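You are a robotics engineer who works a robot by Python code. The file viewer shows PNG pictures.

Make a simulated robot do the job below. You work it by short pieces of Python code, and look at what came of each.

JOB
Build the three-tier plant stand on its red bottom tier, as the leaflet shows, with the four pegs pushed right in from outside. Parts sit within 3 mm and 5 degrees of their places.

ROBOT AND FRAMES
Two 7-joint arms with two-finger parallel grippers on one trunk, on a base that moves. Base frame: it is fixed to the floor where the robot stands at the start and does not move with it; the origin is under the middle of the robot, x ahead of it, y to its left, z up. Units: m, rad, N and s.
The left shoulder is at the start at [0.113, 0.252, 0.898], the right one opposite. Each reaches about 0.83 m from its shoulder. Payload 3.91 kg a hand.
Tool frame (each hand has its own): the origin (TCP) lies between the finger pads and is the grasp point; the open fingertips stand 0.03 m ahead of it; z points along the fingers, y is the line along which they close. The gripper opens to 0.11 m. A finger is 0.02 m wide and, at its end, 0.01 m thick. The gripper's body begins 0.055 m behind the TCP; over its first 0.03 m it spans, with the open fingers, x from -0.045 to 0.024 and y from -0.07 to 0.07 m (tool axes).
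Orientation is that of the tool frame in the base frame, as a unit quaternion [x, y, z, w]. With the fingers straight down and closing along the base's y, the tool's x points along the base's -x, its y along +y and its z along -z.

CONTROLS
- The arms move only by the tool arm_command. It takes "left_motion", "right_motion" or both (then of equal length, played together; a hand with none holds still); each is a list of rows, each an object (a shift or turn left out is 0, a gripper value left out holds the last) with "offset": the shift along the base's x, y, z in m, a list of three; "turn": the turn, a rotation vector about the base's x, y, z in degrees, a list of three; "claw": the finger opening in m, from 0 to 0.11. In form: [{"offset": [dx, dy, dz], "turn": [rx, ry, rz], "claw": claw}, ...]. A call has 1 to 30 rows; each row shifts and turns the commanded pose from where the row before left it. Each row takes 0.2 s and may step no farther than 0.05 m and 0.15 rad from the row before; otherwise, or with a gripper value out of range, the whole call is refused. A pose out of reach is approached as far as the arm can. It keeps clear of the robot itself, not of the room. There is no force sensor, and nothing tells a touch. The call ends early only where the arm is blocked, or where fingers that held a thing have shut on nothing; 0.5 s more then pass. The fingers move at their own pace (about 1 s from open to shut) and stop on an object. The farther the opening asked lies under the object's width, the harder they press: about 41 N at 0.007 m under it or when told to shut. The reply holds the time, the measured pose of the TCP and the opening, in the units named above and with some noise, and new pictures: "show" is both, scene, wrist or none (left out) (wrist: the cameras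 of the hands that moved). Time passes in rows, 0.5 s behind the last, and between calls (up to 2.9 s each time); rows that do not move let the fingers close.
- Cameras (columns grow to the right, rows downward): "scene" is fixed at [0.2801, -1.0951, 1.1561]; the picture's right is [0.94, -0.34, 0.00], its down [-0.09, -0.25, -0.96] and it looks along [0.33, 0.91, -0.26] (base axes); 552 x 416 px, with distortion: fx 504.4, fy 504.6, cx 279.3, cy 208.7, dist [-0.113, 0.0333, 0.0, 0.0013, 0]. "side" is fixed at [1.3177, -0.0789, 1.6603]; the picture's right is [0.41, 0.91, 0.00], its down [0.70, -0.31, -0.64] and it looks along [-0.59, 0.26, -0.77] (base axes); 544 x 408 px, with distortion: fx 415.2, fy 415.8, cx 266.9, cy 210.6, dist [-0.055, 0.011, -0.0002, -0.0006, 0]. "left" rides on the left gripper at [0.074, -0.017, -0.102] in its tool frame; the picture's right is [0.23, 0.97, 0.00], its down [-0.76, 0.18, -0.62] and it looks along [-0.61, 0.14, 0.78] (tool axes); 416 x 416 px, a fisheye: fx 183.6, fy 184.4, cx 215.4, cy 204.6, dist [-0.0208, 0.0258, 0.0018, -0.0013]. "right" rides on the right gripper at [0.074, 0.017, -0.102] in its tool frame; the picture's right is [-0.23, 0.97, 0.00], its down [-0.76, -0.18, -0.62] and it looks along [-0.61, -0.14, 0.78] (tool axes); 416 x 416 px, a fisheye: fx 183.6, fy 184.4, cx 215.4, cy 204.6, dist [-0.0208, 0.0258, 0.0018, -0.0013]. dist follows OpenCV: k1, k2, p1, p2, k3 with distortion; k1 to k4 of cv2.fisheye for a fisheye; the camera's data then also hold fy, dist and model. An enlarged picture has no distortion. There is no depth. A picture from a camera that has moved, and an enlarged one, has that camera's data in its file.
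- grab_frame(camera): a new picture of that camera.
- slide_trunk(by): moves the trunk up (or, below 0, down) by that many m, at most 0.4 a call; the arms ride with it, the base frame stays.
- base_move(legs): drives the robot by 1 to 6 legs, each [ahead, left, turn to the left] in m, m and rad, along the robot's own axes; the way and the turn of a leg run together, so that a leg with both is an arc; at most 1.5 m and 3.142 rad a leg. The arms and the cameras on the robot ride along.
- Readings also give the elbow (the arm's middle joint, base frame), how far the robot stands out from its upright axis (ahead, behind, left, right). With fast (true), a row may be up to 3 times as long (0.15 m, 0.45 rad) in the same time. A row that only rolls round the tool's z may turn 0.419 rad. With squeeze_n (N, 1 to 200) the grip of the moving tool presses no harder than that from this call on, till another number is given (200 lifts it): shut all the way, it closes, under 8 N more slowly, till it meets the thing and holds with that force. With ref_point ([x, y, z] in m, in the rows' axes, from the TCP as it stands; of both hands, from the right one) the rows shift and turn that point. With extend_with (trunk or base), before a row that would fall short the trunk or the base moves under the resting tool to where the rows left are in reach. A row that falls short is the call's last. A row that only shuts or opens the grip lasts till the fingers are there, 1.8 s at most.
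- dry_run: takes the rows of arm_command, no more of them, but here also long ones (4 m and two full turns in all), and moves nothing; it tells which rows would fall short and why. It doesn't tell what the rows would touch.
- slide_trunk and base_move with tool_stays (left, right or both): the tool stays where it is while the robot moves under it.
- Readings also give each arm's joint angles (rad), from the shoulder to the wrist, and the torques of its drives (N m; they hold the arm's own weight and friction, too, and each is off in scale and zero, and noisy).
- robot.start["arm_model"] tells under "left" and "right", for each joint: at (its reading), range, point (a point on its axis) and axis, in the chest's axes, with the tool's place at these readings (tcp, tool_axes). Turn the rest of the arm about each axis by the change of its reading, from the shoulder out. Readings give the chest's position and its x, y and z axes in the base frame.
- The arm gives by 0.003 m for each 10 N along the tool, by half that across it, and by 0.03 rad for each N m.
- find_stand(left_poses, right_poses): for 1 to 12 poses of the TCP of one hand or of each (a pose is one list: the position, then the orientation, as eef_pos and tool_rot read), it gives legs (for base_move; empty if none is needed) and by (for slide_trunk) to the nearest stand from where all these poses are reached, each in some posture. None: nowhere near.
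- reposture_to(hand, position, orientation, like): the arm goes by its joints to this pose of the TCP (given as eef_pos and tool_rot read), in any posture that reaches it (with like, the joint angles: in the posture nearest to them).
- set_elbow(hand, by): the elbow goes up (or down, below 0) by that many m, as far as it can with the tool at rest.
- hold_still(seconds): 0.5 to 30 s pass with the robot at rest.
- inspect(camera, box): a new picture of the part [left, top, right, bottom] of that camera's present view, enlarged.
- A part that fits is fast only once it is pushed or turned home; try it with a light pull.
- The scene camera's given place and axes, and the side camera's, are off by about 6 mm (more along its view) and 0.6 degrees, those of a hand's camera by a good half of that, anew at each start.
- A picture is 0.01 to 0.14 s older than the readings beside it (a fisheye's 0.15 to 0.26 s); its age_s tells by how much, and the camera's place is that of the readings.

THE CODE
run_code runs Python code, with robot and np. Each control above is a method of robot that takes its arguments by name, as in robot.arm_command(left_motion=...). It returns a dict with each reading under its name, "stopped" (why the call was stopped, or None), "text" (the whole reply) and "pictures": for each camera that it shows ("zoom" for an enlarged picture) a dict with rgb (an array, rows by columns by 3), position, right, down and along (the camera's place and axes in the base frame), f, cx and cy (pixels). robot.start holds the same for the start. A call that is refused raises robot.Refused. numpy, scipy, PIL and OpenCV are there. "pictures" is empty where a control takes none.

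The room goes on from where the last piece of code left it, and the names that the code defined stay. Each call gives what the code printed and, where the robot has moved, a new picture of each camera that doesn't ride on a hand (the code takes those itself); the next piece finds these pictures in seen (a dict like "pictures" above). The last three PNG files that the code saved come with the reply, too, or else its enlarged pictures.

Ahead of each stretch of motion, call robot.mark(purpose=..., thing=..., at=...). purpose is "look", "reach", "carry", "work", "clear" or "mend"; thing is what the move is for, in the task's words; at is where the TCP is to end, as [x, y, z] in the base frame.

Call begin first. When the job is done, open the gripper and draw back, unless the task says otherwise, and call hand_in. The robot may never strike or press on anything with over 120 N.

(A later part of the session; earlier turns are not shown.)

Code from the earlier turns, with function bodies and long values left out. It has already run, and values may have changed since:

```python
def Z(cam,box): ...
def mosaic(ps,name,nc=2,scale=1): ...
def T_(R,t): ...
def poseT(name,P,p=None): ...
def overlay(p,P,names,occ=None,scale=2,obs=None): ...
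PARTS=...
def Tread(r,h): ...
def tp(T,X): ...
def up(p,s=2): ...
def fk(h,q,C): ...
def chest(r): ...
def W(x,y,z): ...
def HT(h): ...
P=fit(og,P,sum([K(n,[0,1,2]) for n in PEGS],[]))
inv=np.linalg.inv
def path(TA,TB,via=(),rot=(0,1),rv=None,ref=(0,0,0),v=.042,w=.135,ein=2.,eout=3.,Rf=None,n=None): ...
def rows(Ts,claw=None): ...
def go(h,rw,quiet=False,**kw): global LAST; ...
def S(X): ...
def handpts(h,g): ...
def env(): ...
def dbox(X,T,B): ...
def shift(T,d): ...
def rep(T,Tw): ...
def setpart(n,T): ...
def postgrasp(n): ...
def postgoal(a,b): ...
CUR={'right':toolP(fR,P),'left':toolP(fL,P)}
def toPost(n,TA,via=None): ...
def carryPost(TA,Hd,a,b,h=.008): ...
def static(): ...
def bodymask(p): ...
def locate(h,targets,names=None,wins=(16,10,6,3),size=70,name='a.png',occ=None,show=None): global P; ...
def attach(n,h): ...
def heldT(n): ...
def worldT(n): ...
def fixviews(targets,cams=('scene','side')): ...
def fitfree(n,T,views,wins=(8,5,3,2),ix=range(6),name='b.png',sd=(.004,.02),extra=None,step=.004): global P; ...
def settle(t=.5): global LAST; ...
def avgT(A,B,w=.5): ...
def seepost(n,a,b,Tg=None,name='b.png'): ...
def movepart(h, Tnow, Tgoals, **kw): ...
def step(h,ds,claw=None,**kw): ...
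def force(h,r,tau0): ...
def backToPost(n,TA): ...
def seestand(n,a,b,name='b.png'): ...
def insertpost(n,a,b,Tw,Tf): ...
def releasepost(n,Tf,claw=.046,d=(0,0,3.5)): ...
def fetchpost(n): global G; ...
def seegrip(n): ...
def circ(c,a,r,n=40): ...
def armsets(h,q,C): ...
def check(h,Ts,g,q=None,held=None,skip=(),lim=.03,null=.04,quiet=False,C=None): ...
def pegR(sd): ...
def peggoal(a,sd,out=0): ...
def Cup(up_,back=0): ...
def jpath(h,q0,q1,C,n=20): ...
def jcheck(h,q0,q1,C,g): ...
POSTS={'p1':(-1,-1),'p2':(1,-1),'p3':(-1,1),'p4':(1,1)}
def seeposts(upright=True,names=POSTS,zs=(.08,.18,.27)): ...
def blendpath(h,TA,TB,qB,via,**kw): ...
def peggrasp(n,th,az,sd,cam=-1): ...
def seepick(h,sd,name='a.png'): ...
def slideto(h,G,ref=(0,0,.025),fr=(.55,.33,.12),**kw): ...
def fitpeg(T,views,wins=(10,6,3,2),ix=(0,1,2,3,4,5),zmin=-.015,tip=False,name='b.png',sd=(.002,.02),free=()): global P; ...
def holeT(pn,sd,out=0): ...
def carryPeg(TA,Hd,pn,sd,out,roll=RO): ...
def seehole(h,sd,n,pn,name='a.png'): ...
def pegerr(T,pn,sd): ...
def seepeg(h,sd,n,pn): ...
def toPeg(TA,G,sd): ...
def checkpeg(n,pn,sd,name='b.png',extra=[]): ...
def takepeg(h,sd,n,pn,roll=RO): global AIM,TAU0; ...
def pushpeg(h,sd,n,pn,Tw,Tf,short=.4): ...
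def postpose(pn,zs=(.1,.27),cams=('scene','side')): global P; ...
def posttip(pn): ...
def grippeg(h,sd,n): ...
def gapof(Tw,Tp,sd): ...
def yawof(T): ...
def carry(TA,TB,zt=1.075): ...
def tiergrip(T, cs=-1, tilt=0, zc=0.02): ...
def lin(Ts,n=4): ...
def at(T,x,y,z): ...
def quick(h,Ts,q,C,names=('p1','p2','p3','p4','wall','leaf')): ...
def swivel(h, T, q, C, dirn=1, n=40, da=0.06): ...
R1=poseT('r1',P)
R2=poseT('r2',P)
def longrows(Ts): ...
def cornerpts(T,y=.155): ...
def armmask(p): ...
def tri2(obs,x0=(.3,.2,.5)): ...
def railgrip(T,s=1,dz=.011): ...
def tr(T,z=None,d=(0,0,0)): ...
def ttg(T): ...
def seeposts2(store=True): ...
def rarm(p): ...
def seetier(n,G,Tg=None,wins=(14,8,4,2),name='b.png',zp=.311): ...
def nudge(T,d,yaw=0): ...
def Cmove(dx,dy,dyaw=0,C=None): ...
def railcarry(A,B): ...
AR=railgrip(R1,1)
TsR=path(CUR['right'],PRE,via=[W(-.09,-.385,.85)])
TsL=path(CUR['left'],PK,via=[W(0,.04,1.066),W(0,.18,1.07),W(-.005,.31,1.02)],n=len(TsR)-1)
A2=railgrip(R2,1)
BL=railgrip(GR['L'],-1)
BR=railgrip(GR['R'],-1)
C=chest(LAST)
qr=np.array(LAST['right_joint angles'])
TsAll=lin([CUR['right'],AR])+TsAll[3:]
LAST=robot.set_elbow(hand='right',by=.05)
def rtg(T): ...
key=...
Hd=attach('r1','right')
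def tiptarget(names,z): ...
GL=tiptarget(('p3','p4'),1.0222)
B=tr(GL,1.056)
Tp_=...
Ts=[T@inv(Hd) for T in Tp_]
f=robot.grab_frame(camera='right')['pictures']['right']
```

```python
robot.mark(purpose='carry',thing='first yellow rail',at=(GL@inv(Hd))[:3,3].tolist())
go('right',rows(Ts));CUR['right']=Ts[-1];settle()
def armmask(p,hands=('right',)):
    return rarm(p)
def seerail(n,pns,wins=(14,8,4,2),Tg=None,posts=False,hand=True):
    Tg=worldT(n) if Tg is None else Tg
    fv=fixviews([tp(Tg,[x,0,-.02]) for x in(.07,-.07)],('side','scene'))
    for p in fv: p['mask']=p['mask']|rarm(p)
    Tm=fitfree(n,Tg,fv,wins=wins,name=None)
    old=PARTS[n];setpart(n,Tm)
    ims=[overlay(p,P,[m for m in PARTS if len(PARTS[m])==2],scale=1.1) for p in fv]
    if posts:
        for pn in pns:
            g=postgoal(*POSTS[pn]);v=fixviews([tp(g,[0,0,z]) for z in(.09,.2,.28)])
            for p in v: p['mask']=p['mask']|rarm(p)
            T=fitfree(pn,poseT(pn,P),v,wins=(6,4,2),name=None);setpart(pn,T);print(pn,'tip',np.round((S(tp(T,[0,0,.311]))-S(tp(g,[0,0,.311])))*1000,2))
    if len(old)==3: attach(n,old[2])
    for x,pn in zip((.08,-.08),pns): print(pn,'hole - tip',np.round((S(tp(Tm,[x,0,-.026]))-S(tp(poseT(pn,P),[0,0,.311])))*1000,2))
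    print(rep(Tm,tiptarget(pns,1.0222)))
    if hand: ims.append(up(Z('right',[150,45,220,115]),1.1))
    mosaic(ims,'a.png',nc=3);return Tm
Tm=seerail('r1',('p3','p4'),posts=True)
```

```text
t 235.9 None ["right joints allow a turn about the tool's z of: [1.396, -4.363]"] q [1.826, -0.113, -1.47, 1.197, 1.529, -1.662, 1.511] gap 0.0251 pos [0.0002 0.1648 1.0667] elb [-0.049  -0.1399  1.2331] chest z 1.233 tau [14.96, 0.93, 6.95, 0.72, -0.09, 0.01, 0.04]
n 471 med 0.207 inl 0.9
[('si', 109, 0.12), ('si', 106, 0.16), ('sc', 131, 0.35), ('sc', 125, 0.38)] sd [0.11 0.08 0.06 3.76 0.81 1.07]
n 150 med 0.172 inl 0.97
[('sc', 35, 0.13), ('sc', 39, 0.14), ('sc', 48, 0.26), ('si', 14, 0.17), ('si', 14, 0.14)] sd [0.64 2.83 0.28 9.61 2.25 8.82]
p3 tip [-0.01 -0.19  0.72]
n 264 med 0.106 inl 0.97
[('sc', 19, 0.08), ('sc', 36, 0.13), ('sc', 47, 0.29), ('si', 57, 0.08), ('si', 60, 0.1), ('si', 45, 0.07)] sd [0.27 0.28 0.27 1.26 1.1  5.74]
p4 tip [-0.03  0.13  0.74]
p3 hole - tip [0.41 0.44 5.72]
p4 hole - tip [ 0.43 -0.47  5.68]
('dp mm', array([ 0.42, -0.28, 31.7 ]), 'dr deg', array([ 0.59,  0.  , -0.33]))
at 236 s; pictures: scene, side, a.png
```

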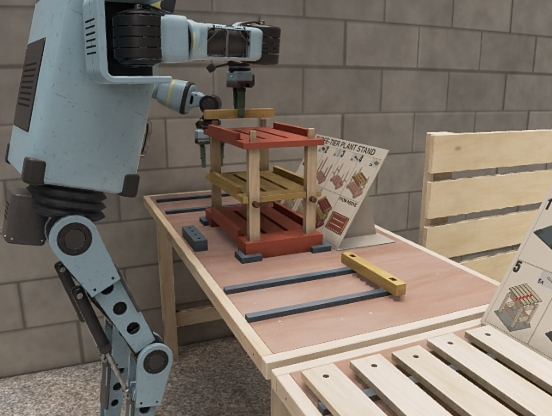

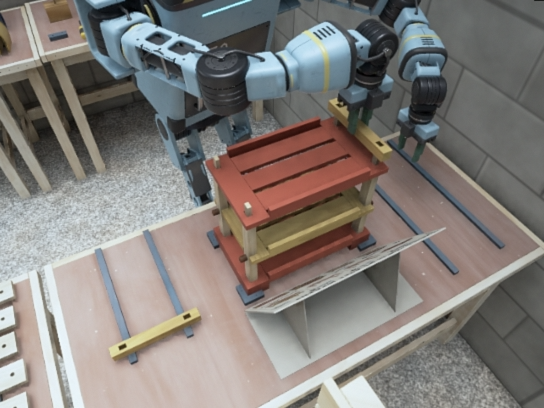

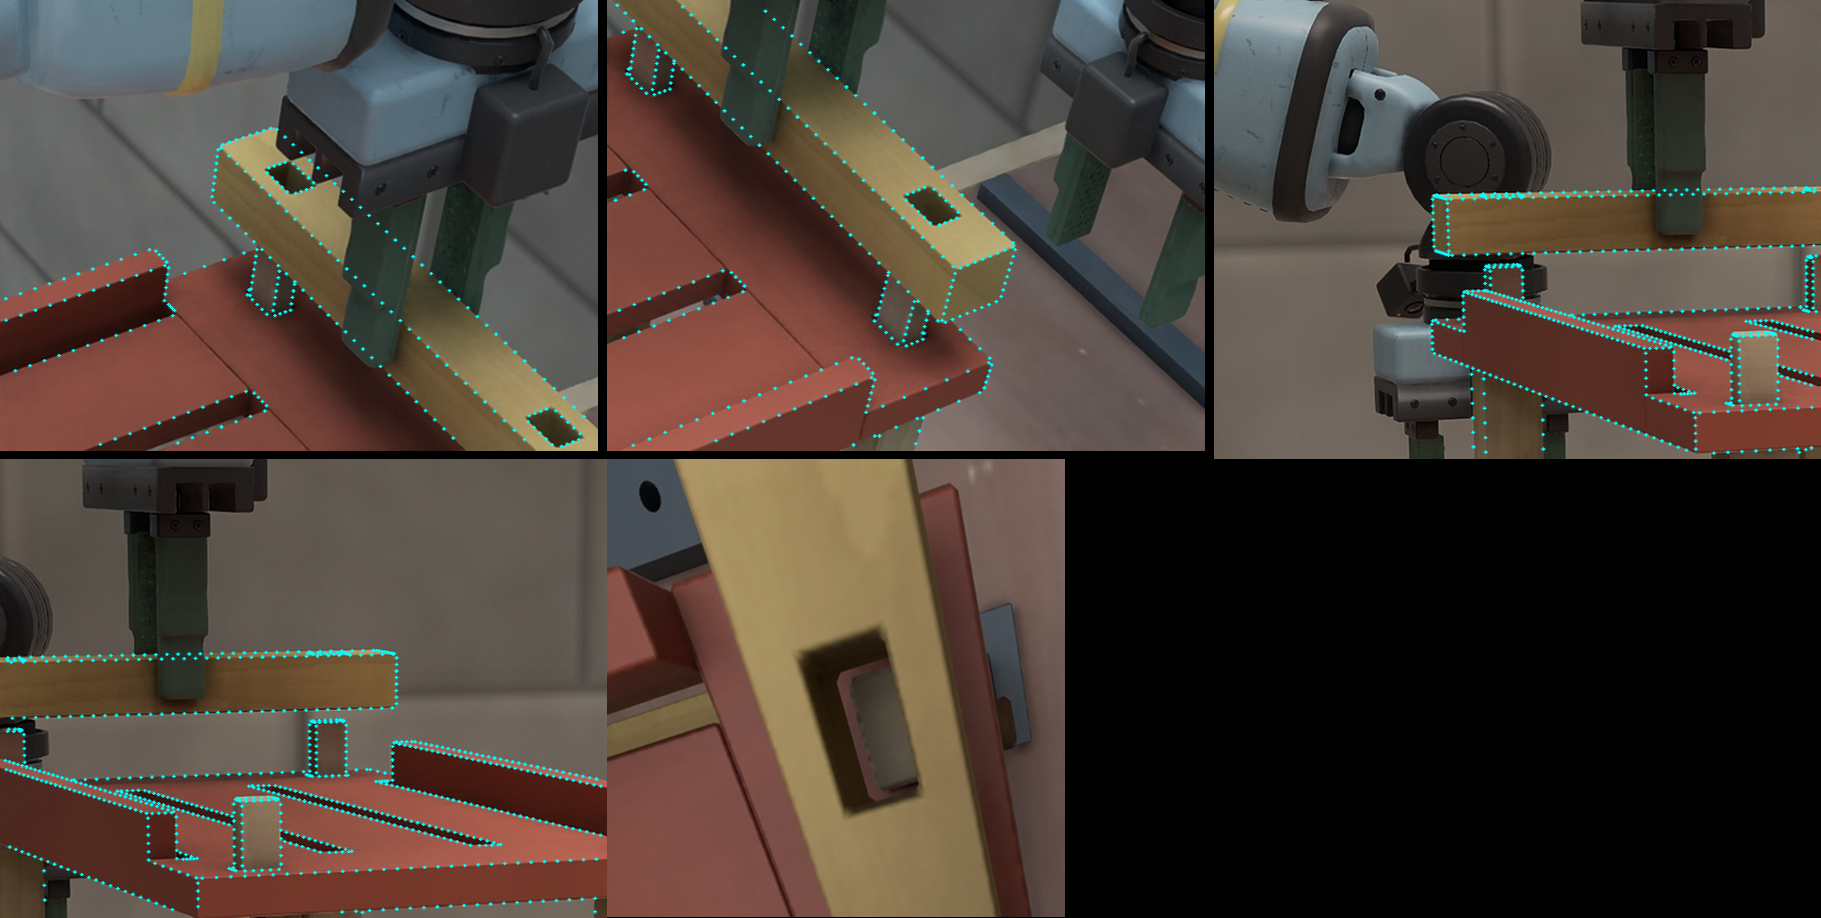

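```python
tau_b=np.array(LAST['right_joint torques'])
step('right',[[0,0,-3],[0,0,-3],[0,0,-2.5],[0,0,-2.5]]);settle();print(force('right',LAST,tau_b))
Tm=seerail('r1',('p3','p4'),wins=(10,6,3,2))
```

```text
t 237.7 None ["right joints allow a turn about the tool's z of: [1.396, -4.363]"] q [1.81, -0.112, -1.478, 1.199, 1.517, -1.649, 1.511] gap 0.0251 pos [0.0007 0.1655 1.0575] elb [-0.0507 -0.1394  1.2207] chest z 1.233 tau [14.68, 0.67, 7.04, 1.19, -0.02, -0.05, 0.08]
[-0.1  2.  -0.8]
n 473 med 0.228 inl 0.9
[('si', 112, 0.15), ('si', 105, 0.15), ('sc', 133, 0.37), ('sc', 123, 0.44)] sd [0.11 0.09 0.06 3.8  0.83 1.08]
p3 hole - tip [ 0.6   0.84 -4.14]
p4 hole - tip [ 0.62 -0.12 -4.08]
('dp mm', array([ 0.6 ,  0.1 , 21.88]), 'dr deg', array([ 0.57, -0.03, -0.34]))
at 238 s; pictures: scene, side, a.png
```

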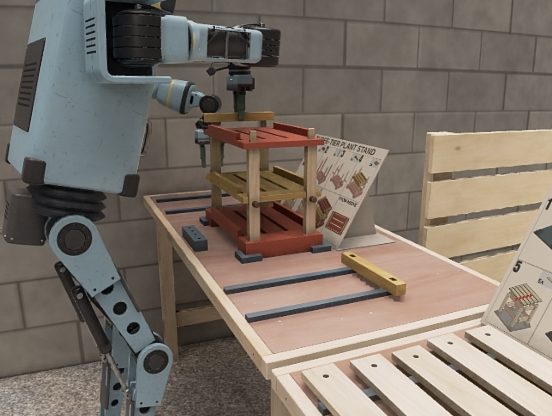

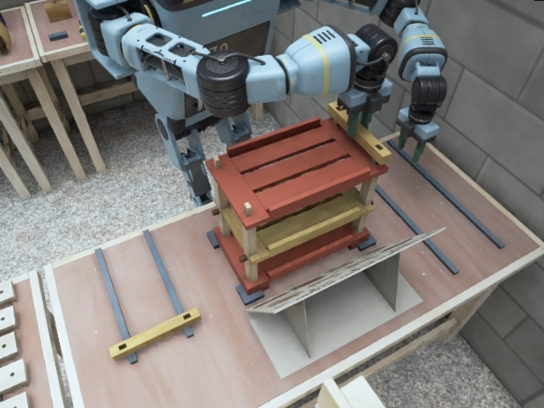

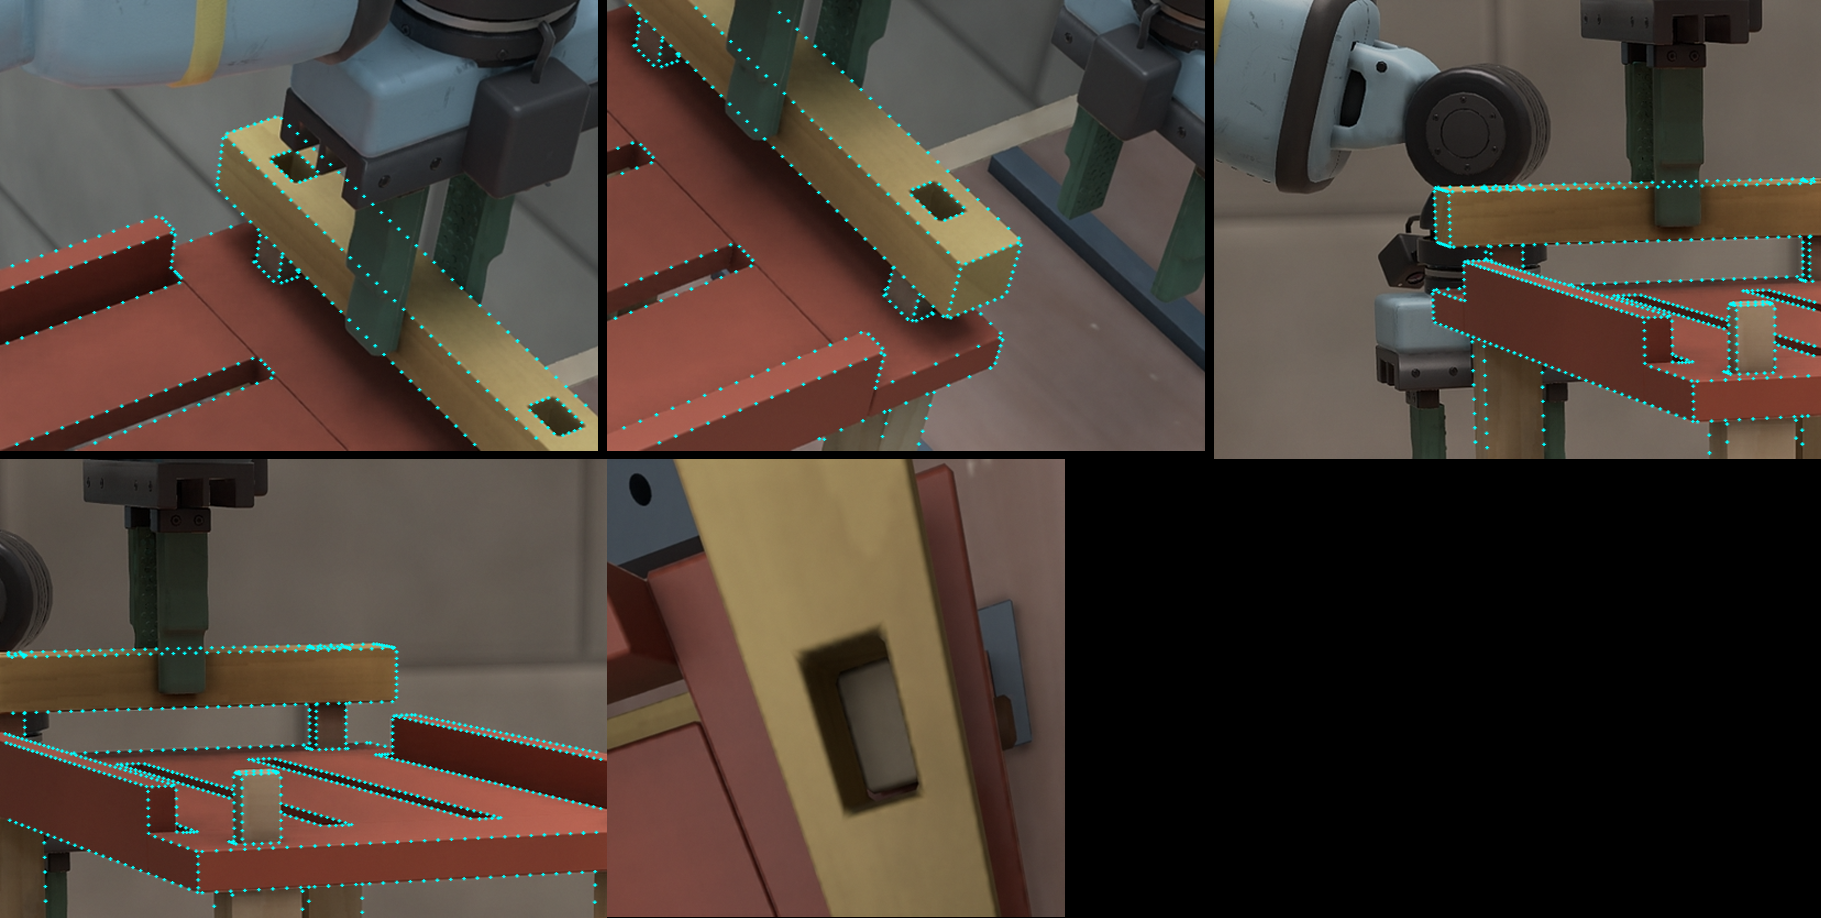

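```python
robot.mark(purpose='work',thing='first yellow rail',at=shift(CUR['right'],[0,0,-.022])[:3,3].tolist())
tau_b=np.array(LAST['right_joint torques'])
step('right',[[-.1,-.1,-4],[-.1,-.1,-6],[-.1,0,-6],[0,0,-5],[0,0,-3.5],[0,0,-2]]);settle();print(force('right',LAST,tau_b))
Tm=seerail('r1',('p3','p4'),wins=(10,6,3,2),Tg=tr(worldT('r1'),1.0225))
```

```text
t 239.6 None ["right joints allow a turn about the tool's z of: [1.396, -4.363]"] q [1.782, -0.112, -1.517, 1.199, 1.506, -1.606, 1.51] gap 0.0251 pos [-0.0004  0.1655  1.0348] elb [-0.051  -0.1383  1.2158] chest z 1.2337 tau [11.93, -0.88, 4.09, 0.2, 0.12, -0.01, 0.01]
[-1.  -0.2 -7.1]
n 422 med 0.274 inl 0.92
[('si', 106, 0.23), ('si', 100, 0.21), ('sc', 111, 0.36), ('sc', 105, 0.33)] sd [0.12 0.09 0.07 3.97 0.9  1.19]
p3 hole - tip [ -0.17   1.19 -26.11]
p4 hole - tip [ -0.15   0.26 -26.21]
('dp mm', array([-0.15,  0.39, -0.16]), 'dr deg', array([ 0.74,  0.02, -0.33]))
at 240 s; pictures: scene, side, a.png
```

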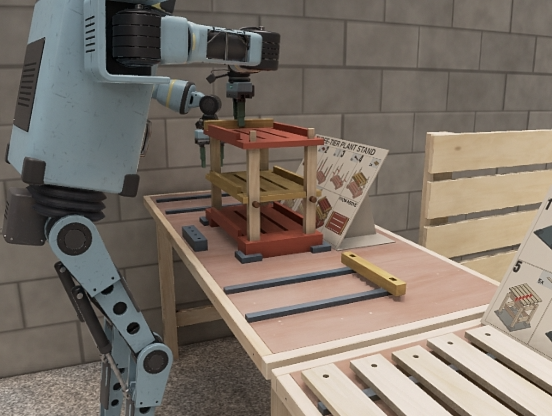

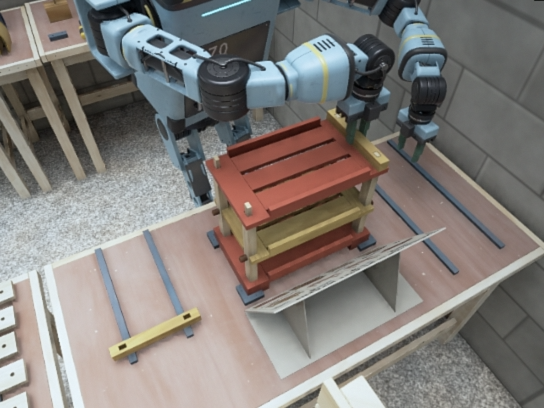

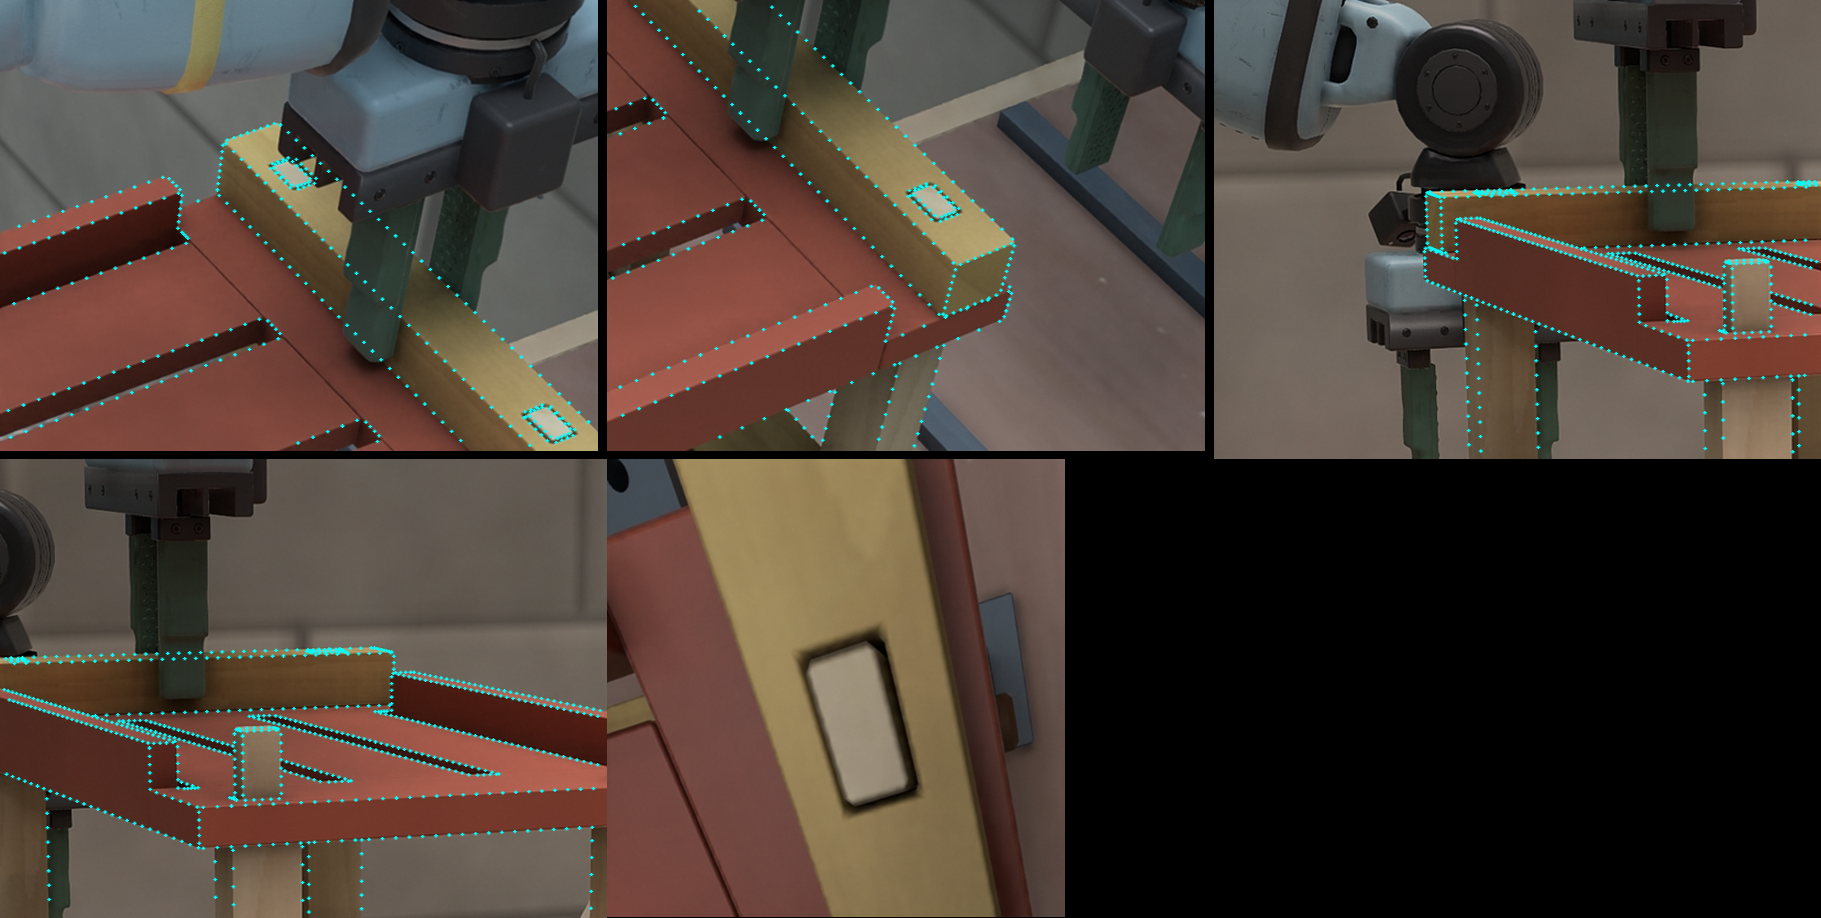

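```python
setpart('r1',Tm)
A2=railgrip(R2,1);PRE=shift(A2,[0,0,.035])
robot.mark(purpose='clear',thing='first yellow rail',at=shift(CUR['right'],[0,0,.04])[:3,3].tolist())
Tc=Tread(LAST,'right');Tc[2,3]-=.0012
T1=shift(Tc,[0,0,.0]) 
Ts=path(T1,PRE,via=[W(0,.163,1.065),W(0,.12,1.085),W(.005,-.05,1.082),W(.02,-.2,1.075),W(.06,-.34,1.02),W(.1,-.42,.88)],rot=(.2,.85),ein=3)
check('right',Ts,.044,null=0,lim=.05)
go('right',[{'offset':[0,0,.004],'claw':.044},{'claw':.044}])
robot.mark(purpose='reach',thing='second yellow rail',at=A2[:3,3].tolist())
assert LAST['right_finger_gap']>.04
go('right',rows(Ts));CUR['right']=PRE;settle()
vs,f=locate('right',rtg(R2),names=['r2'],wins=(30,16,8,4));print(rep(CUR['right'],A2))
```

```text
24 rows; margin 0.29 (0, 2) err 0.0002 q [ 1.3   1.07 -1.6   1.26  1.47 -1.03  1.97] elbow [-0.15 -0.51  1.13] {'fing-top': (7, 0), 'fing-r1': (7, 1), 'fing-p2': (29, 12), 'fing-r2': (18, 24)}
t 240.7 None ["right joints allow a turn about the tool's z of: [1.396, -4.363]"] q [1.784, -0.106, -1.515, 1.21, 1.504, -1.607, 1.517] gap 0.0439 pos [-0.0009  0.164   1.0354] elb [-0.0488 -0.1426  1.2153] chest z 1.2339 tau [14.56, -0.21, 6.5, 0.2, 0.04, 0.02, 0.03]
t 245.8 None ["right joints allow a turn about the tool's z of: [1.047, -4.887]"] q [1.309, 1.079, -1.602, 1.279, 1.463, -1.033, 1.983] gap 0.0439 pos [ 0.1039 -0.4293  0.7846] elb [-0.1438 -0.5101  1.137 ] chest z 1.2329 tau [10.99, 6.93, 5.69, 0.08, -0.06, -0.03, 0.06]
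n 163 med 0.315 inl 0.9
v56 [-0.51 -0.19 -0.21 -1.01 -0.12 -2.14] sd [0.3  0.36 0.28 2.23 1.51 1.27]
('dp mm', array([-1.28,  0.19, 36.22]), 'dr deg', array([-0.18,  0.26,  0.17]))
at 246 s; pictures: scene, side, a.png
```

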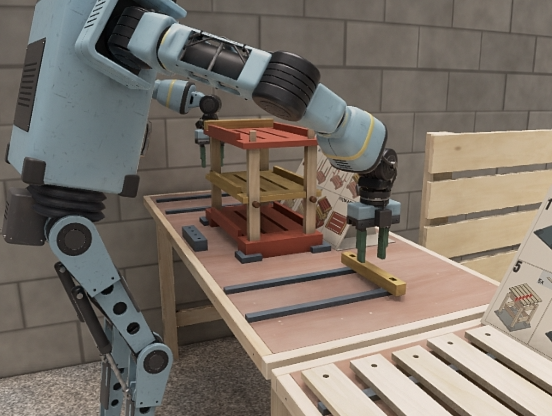

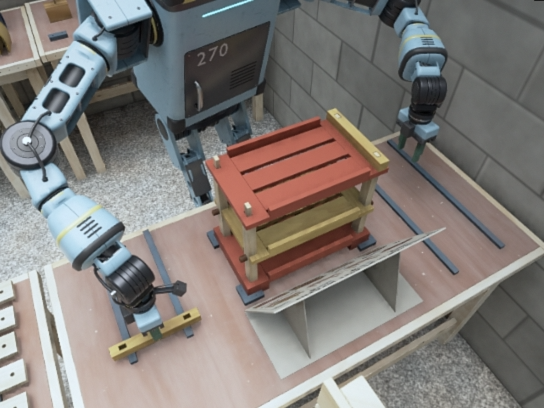

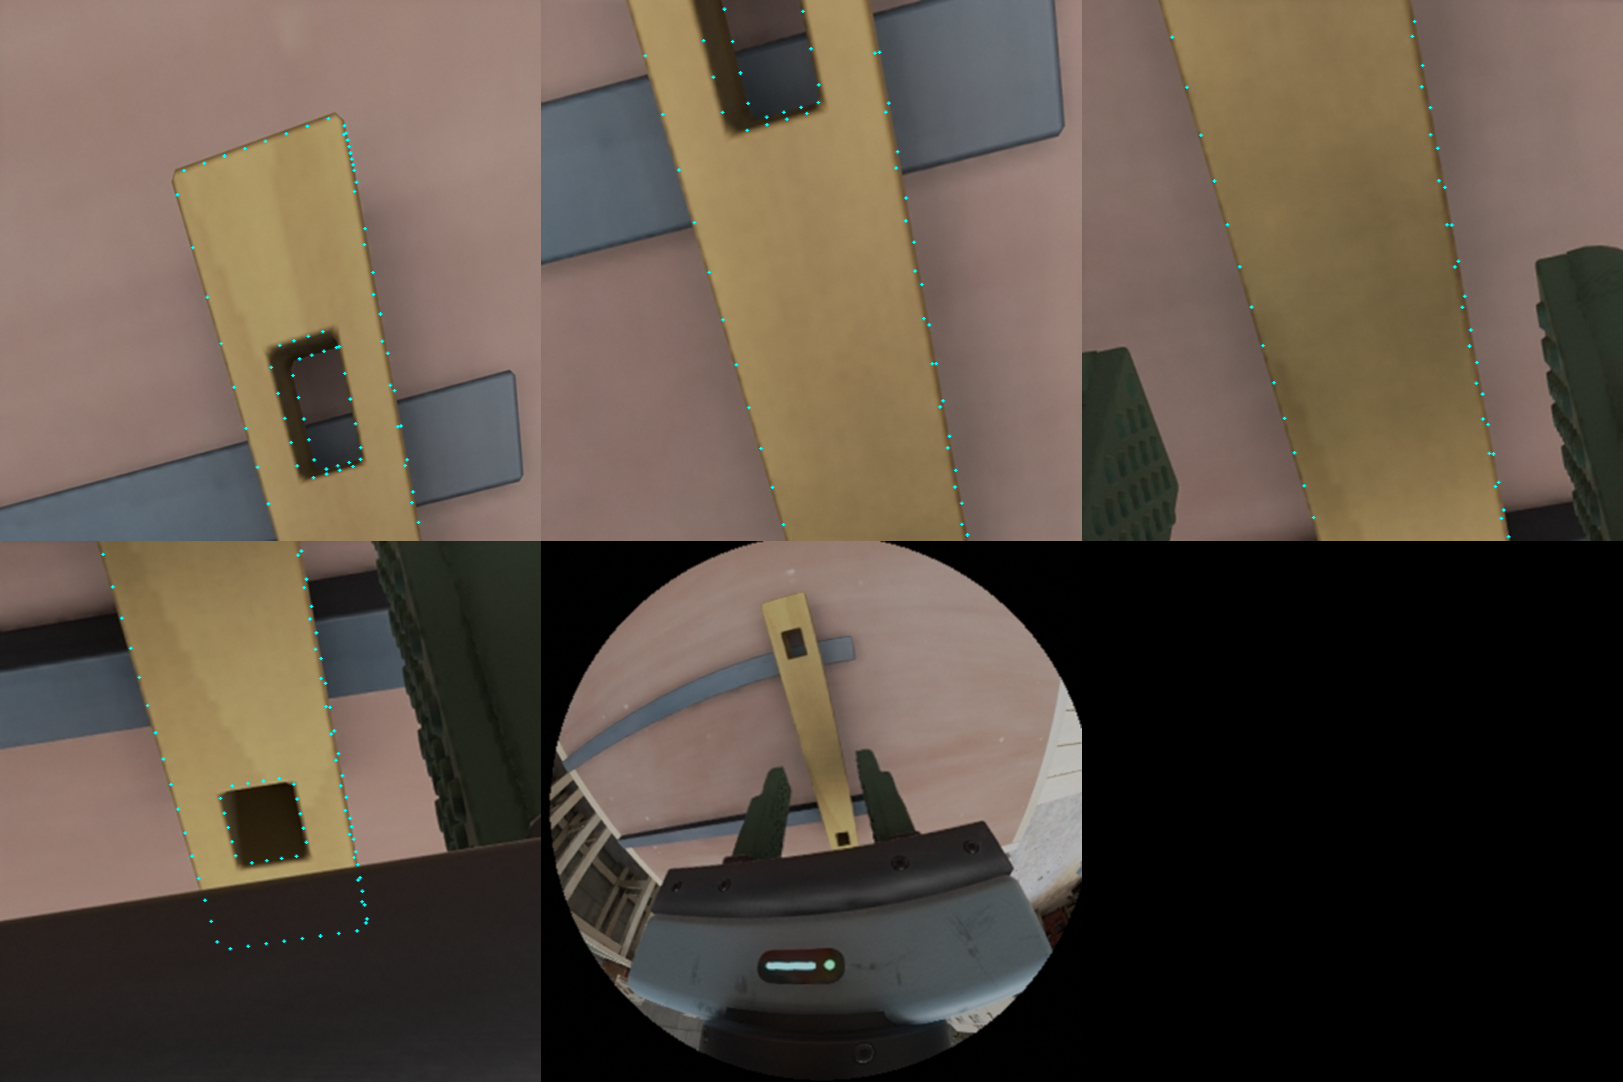

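```python
G=T_(CUR['right'][:3,:3],A2[:3,3]);Ts=path(CUR['right'],G,v=.016)
go('right',rows(Ts)+[{'claw':0.}]);CUR['right']=G
assert .023<LAST['right_finger_gap']<.027
Hd=attach('r2','right');GRr=tiptarget(('p1','p2'),1.0222);B=tr(GRr,1.058)
Tp_=path(R2,B,via=[W(.103,-.43,.80),W(.075,-.40,.95),W(.035,-.32,1.052),W(.008,-.215,1.074)],v=.04,ein=3,eout=4,rot=(.1,.85))
Ts=[T@inv(Hd) for T in Tp_];check('right',Ts[:-3],.026,null=0,held=('r2',Hd),lim=.05);check('right',Ts,.026,null=0,held=('r2',Hd),lim=.05)
print(np.round([S(T[:3,3]) for T in Tp_[-9:]],3))
print(robot.dry_run(right_motion=rows(Ts))['text'])
```

```text
t 248.0 None ["right joints allow a turn about the tool's z of: [1.047, -4.887]"] q [1.244, 1.004, -1.593, 1.154, 1.477, -0.972, 1.932] gap 0.025 pos [ 0.1069 -0.429   0.7463] elb [-0.1381 -0.4957  1.1147] chest z 1.2329 tau [11.14, 9.28, 5.29, 0.33, 0.01, 0.02, 0.05]
17 rows; margin 0.3 (17, 6) err 0.0 q [ 1.79  1.04 -1.39  2.1   1.62 -1.71  1.25] elbow [-0.11 -0.5   1.23] {'fing-table': (18, 0), 'held-table': (12, 0), 'held-p1': (43, 17), 'held-p2': (43, 17)}
20 rows; margin 0.3 (17, 6) err 0.0001 q [ 1.79  0.89 -1.41  2.09  1.6  -1.69  1.39] elbow [-0.08 -0.46  1.22] {'fing-table': (18, 0), 'held-table': (12, 0), 'held-p1': (11, 20), 'held-p2': (10, 20), 'fing-top': (43, 20), 'held-top': (30, 20)}
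[[ 0.046 -0.34   1.023]
 [ 0.04  -0.325  1.036]
 [ 0.033 -0.307  1.048]
 [ 0.026 -0.286  1.058]
 [ 0.019 -0.256  1.065]
 [ 0.01  -0.22   1.067]
 [ 0.005 -0.192  1.065]
 [ 0.002 -0.174  1.061]
 [ 0.    -0.165  1.058]]
every row is in reach
at 248 s; pictures: scene, side
```

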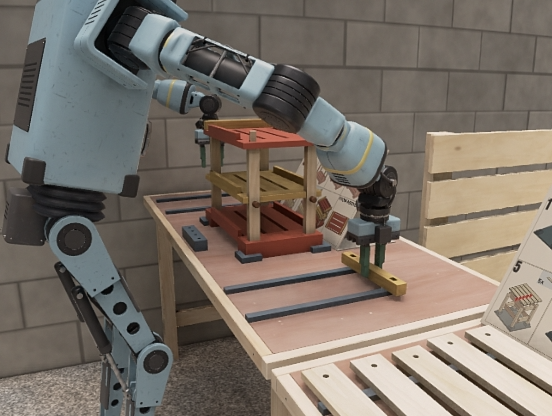

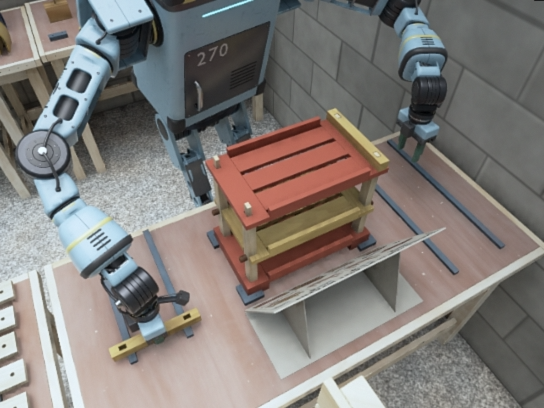

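```python
robot.mark(purpose='carry',thing='second yellow rail',at=(GRr@inv(Hd))[:3,3].tolist())
go('right',rows(Ts));CUR['right']=Ts[-1];settle()
Tm=seerail('r2',('p1','p2'),posts=True)
```

```text
t 252.5 None ["right joints allow a turn about the tool's z of: [1.571, -4.363]"] q [1.803, 0.901, -1.431, 2.093, 1.609, -1.681, 1.386] gap 0.025 pos [ 0.0008 -0.1669  1.0674] elb [-0.0832 -0.4627  1.2225] chest z 1.2327 tau [11.43, 0.16, 7.01, -0.37, 0.06, 0.05, 0.04]
n 340 med 0.387 inl 0.88
[('si', 39, 0.41), ('si', 85, 0.36), ('sc', 111, 0.38), ('sc', 105, 0.41)] sd [0.13 0.11 0.05 3.95 0.78 1.5 ]
n 310 med 0.139 inl 0.98
[('sc', 59, 0.14), ('sc', 62, 0.11), ('sc', 66, 0.29), ('si', 56, 0.13), ('si', 46, 0.13), ('si', 21, 0.09)] sd [0.14 0.17 0.19 0.99 0.73 3.84]
p1 tip [ 0.37 -0.29  0.21]
n 341 med 0.137 inl 0.99
[('sc', 59, 0.08), ('sc', 66, 0.12), ('sc', 67, 0.31), ('si', 60, 0.1), ('si', 57, 0.19), ('si', 32, 0.12)] sd [0.15 0.14 0.21 0.76 0.74 4.07]
p2 tip [0.36 0.74 0.44]
p1 hole - tip [ 1.42 -1.69 10.48]
p2 hole - tip [ 1.43 -1.97 10.  ]
('dp mm', array([ 1.47, -2.07, 35.83]), 'dr deg', array([ 0.54,  0.09, -0.1 ]))
at 253 s; pictures: scene, side, a.png
```

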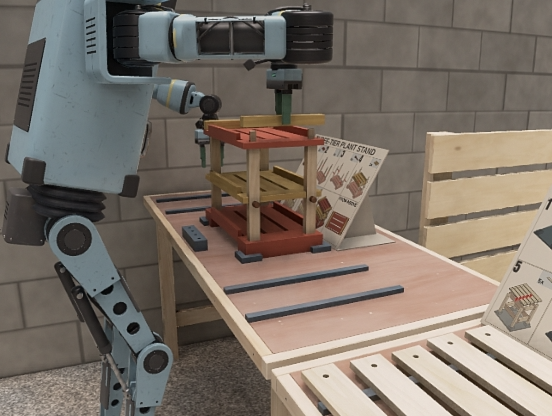

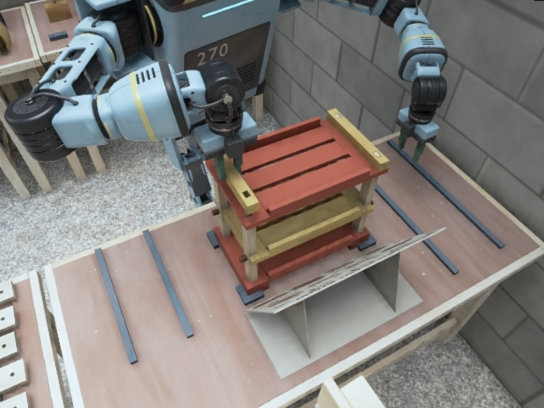

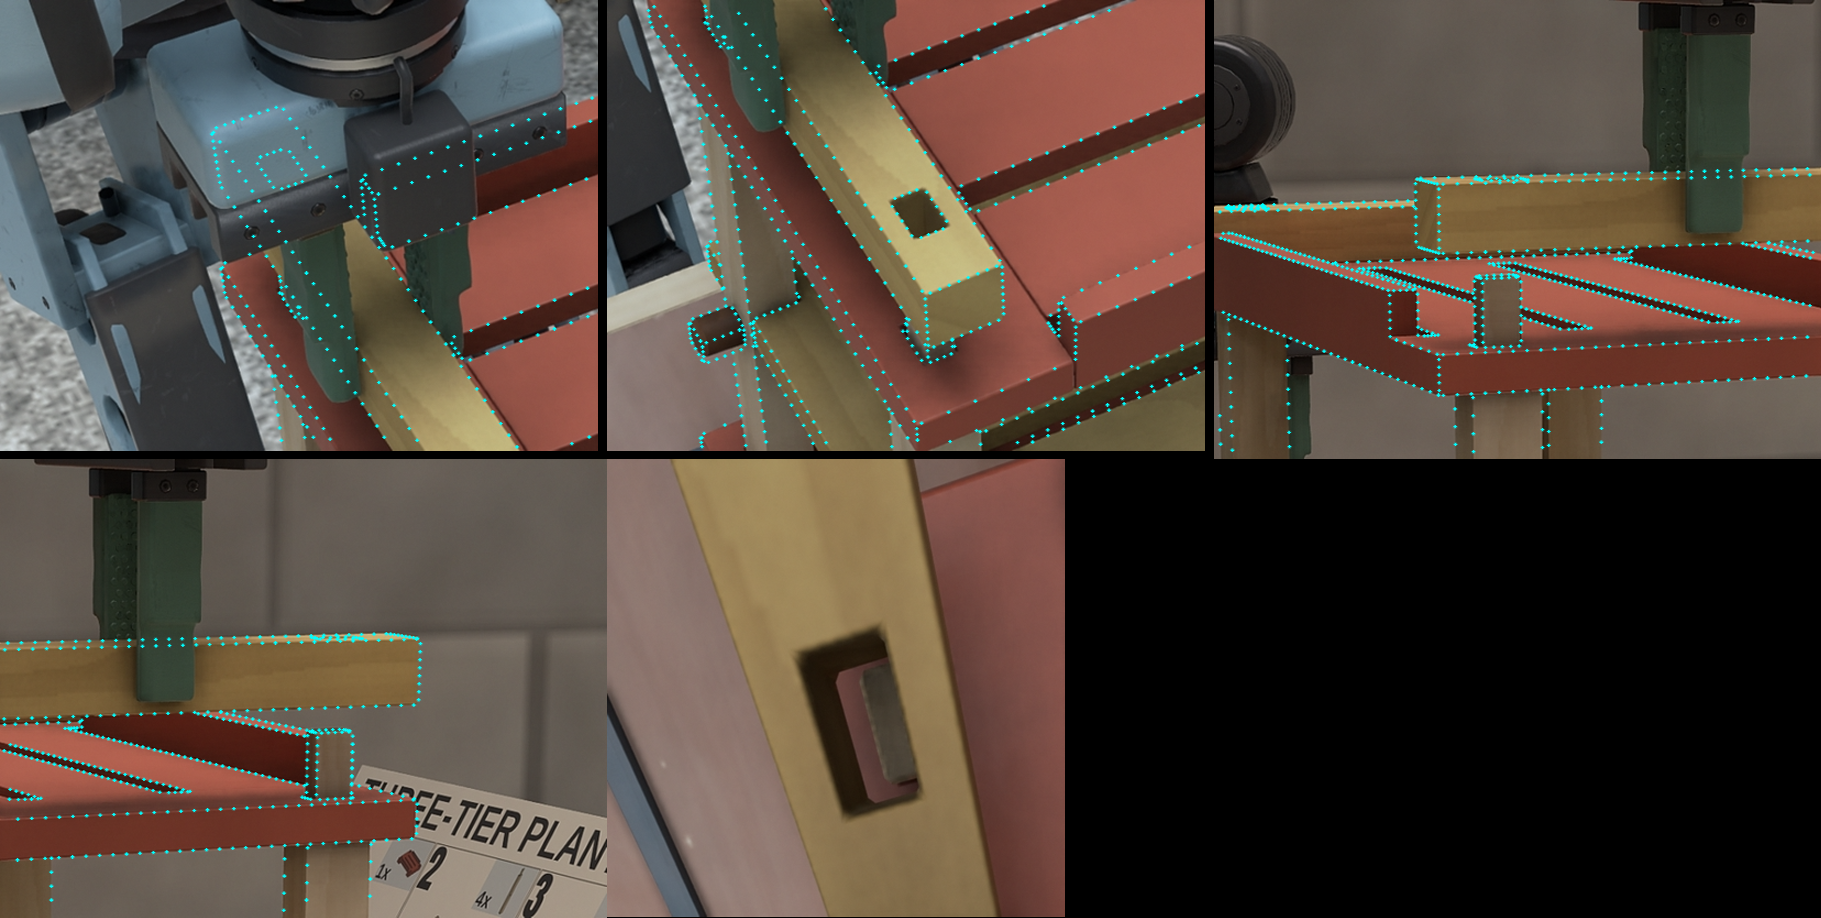

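```python
step('right',[[-.8,1.,-3.7],[-.5,.6,-3.7]]);settle()
Tm=seerail('r2',('p1','p2'),wins=(10,6,3,2))
```

```text
t 253.6 None ["right joints allow a turn about the tool's z of: [1.571, -4.363]"] q [1.787, 0.895, -1.44, 2.094, 1.592, -1.669, 1.391] gap 0.025 pos [ 0.0008 -0.1633  1.0601] elb [-0.0808 -0.4607  1.2174] chest z 1.2327 tau [11.95, 0.16, 7.02, 0.6, -0.05, 0.05, 0.04]
n 336 med 0.365 inl 0.93
[('si', 33, 0.43), ('si', 84, 0.45), ('sc', 113, 0.36), ('sc', 106, 0.31)] sd [0.14 0.12 0.05 4.01 0.81 1.7 ]
p1 hole - tip [0.52 0.4  2.53]
p2 hole - tip [ 0.52 -0.01  2.14]
('dp mm', array([ 0.55, -0.05, 27.93]), 'dr deg', array([ 0.54,  0.06, -0.15]))
at 254 s; pictures: scene, side, a.png
```

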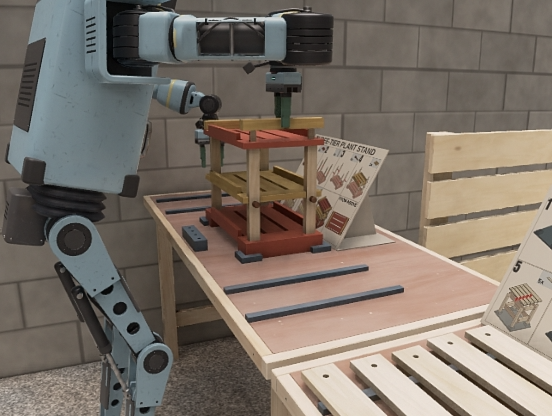

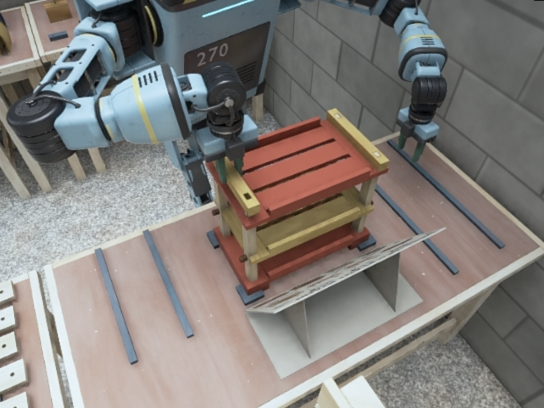

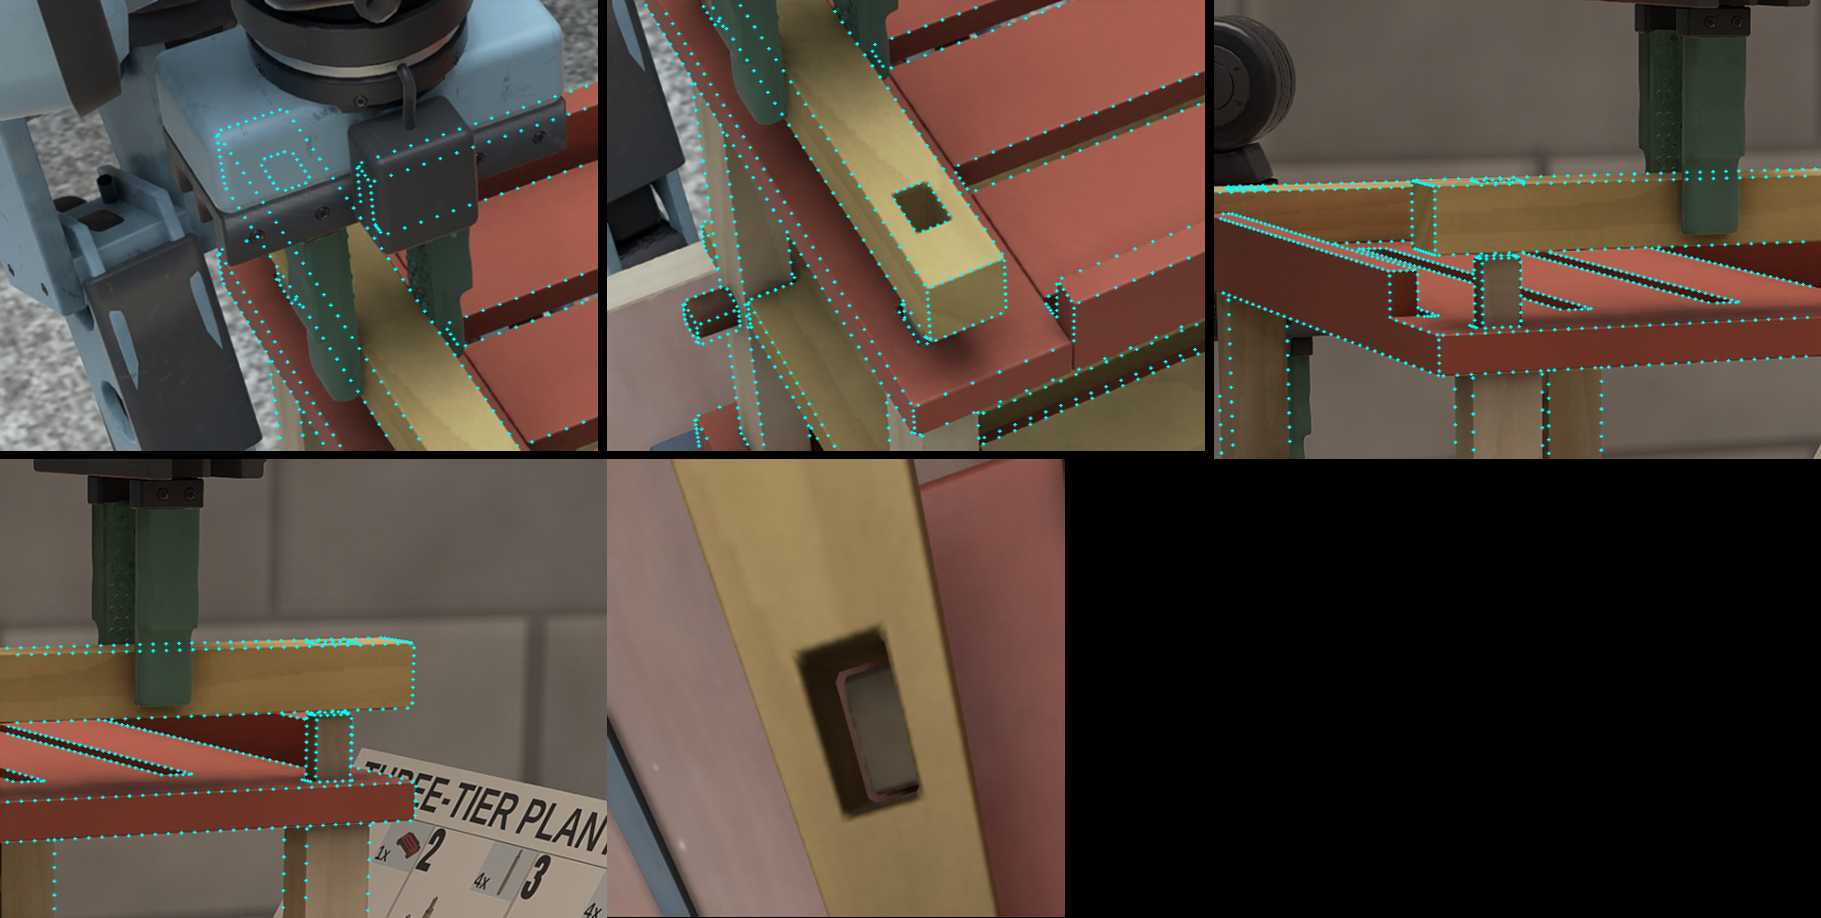

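```python
robot.mark(purpose='work',thing='second yellow rail',at=shift(CUR['right'],[0,0,-.028])[:3,3].tolist())
tau_b=np.array(LAST['right_joint torques'])
step('right',[[-.2,0,-2.5],[-.1,0,-2.5],[0,0,-3]]);print(force('right',LAST,tau_b))
Tm=seerail('r2',('p1','p2'),wins=(10,6,3,2),hand=False)
rem=(Tm[2,3]-1.022)*1000;print(rem)
assert rem<22.3 and abs(Tm[2,0])<.012
step('right',[[0,0,-4],[0,0,-6],[0,0,-(rem-14.5)],[0,0,-4],[0,0,-3],[0,0,-2]]);settle();print(force('right',LAST,tau_b))
Tm=seerail('r2',('p1','p2'),wins=(10,6,3,2),Tg=tr(worldT('r2'),1.0225))
```

```text
t 255.0 None ["right joints allow a turn about the tool's z of: [1.571, -4.363]"] q [1.773, 0.897, -1.447, 2.098, 1.576, -1.656, 1.393] gap 0.025 pos [-0.0003 -0.1643  1.0527] elb [-0.0827 -0.4629  1.2169] chest z 1.2327 tau [11.68, 0.56, 6.88, -0.2, -0.07, -0.03, 0.01]
[ 1.2  1.7 -1.8]
n 330 med 0.355 inl 0.95
[('si', 32, 0.41), ('si', 85, 0.3), ('sc', 109, 0.42), ('sc', 104, 0.32)] sd [0.13 0.11 0.05 4.   0.81 1.61]
p1 hole - tip [-0.    0.6  -4.79]
p2 hole - tip [ 0.    0.31 -5.06]
('dp mm', array([ 0.01,  0.23, 20.67]), 'dr deg', array([ 0.51,  0.02, -0.1 ]))
20.869113485691095
t 256.5 None ["right joints allow a turn about the tool's z of: [1.571, -4.363]"] q [1.731, 0.895, -1.464, 2.093, 1.527, -1.625, 1.386] gap 0.025 pos [ 0.0011 -0.1635  1.0335] elb [-0.0837 -0.4583  1.2076] chest z 1.2325 tau [8.68, 0.38, 4.22, 0.27, -0.11, 0.21, -0.03]
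[-0.4  2.1 -8.6]
n 326 med 0.393 inl 0.94
[('si', 24, 0.29), ('si', 84, 0.38), ('sc', 112, 0.43), ('sc', 106, 0.39)] sd [0.14 0.13 0.06 4.21 0.87 1.88]
p1 hole - tip [  1.12   1.69 -25.37]
p2 hole - tip [  1.12   1.32 -25.62]
('dp mm', array([1.13, 1.18, 0.1 ]), 'dr deg', array([ 0.72,  0.01, -0.14]))
at 257 s; pictures: scene, side, a.png
```

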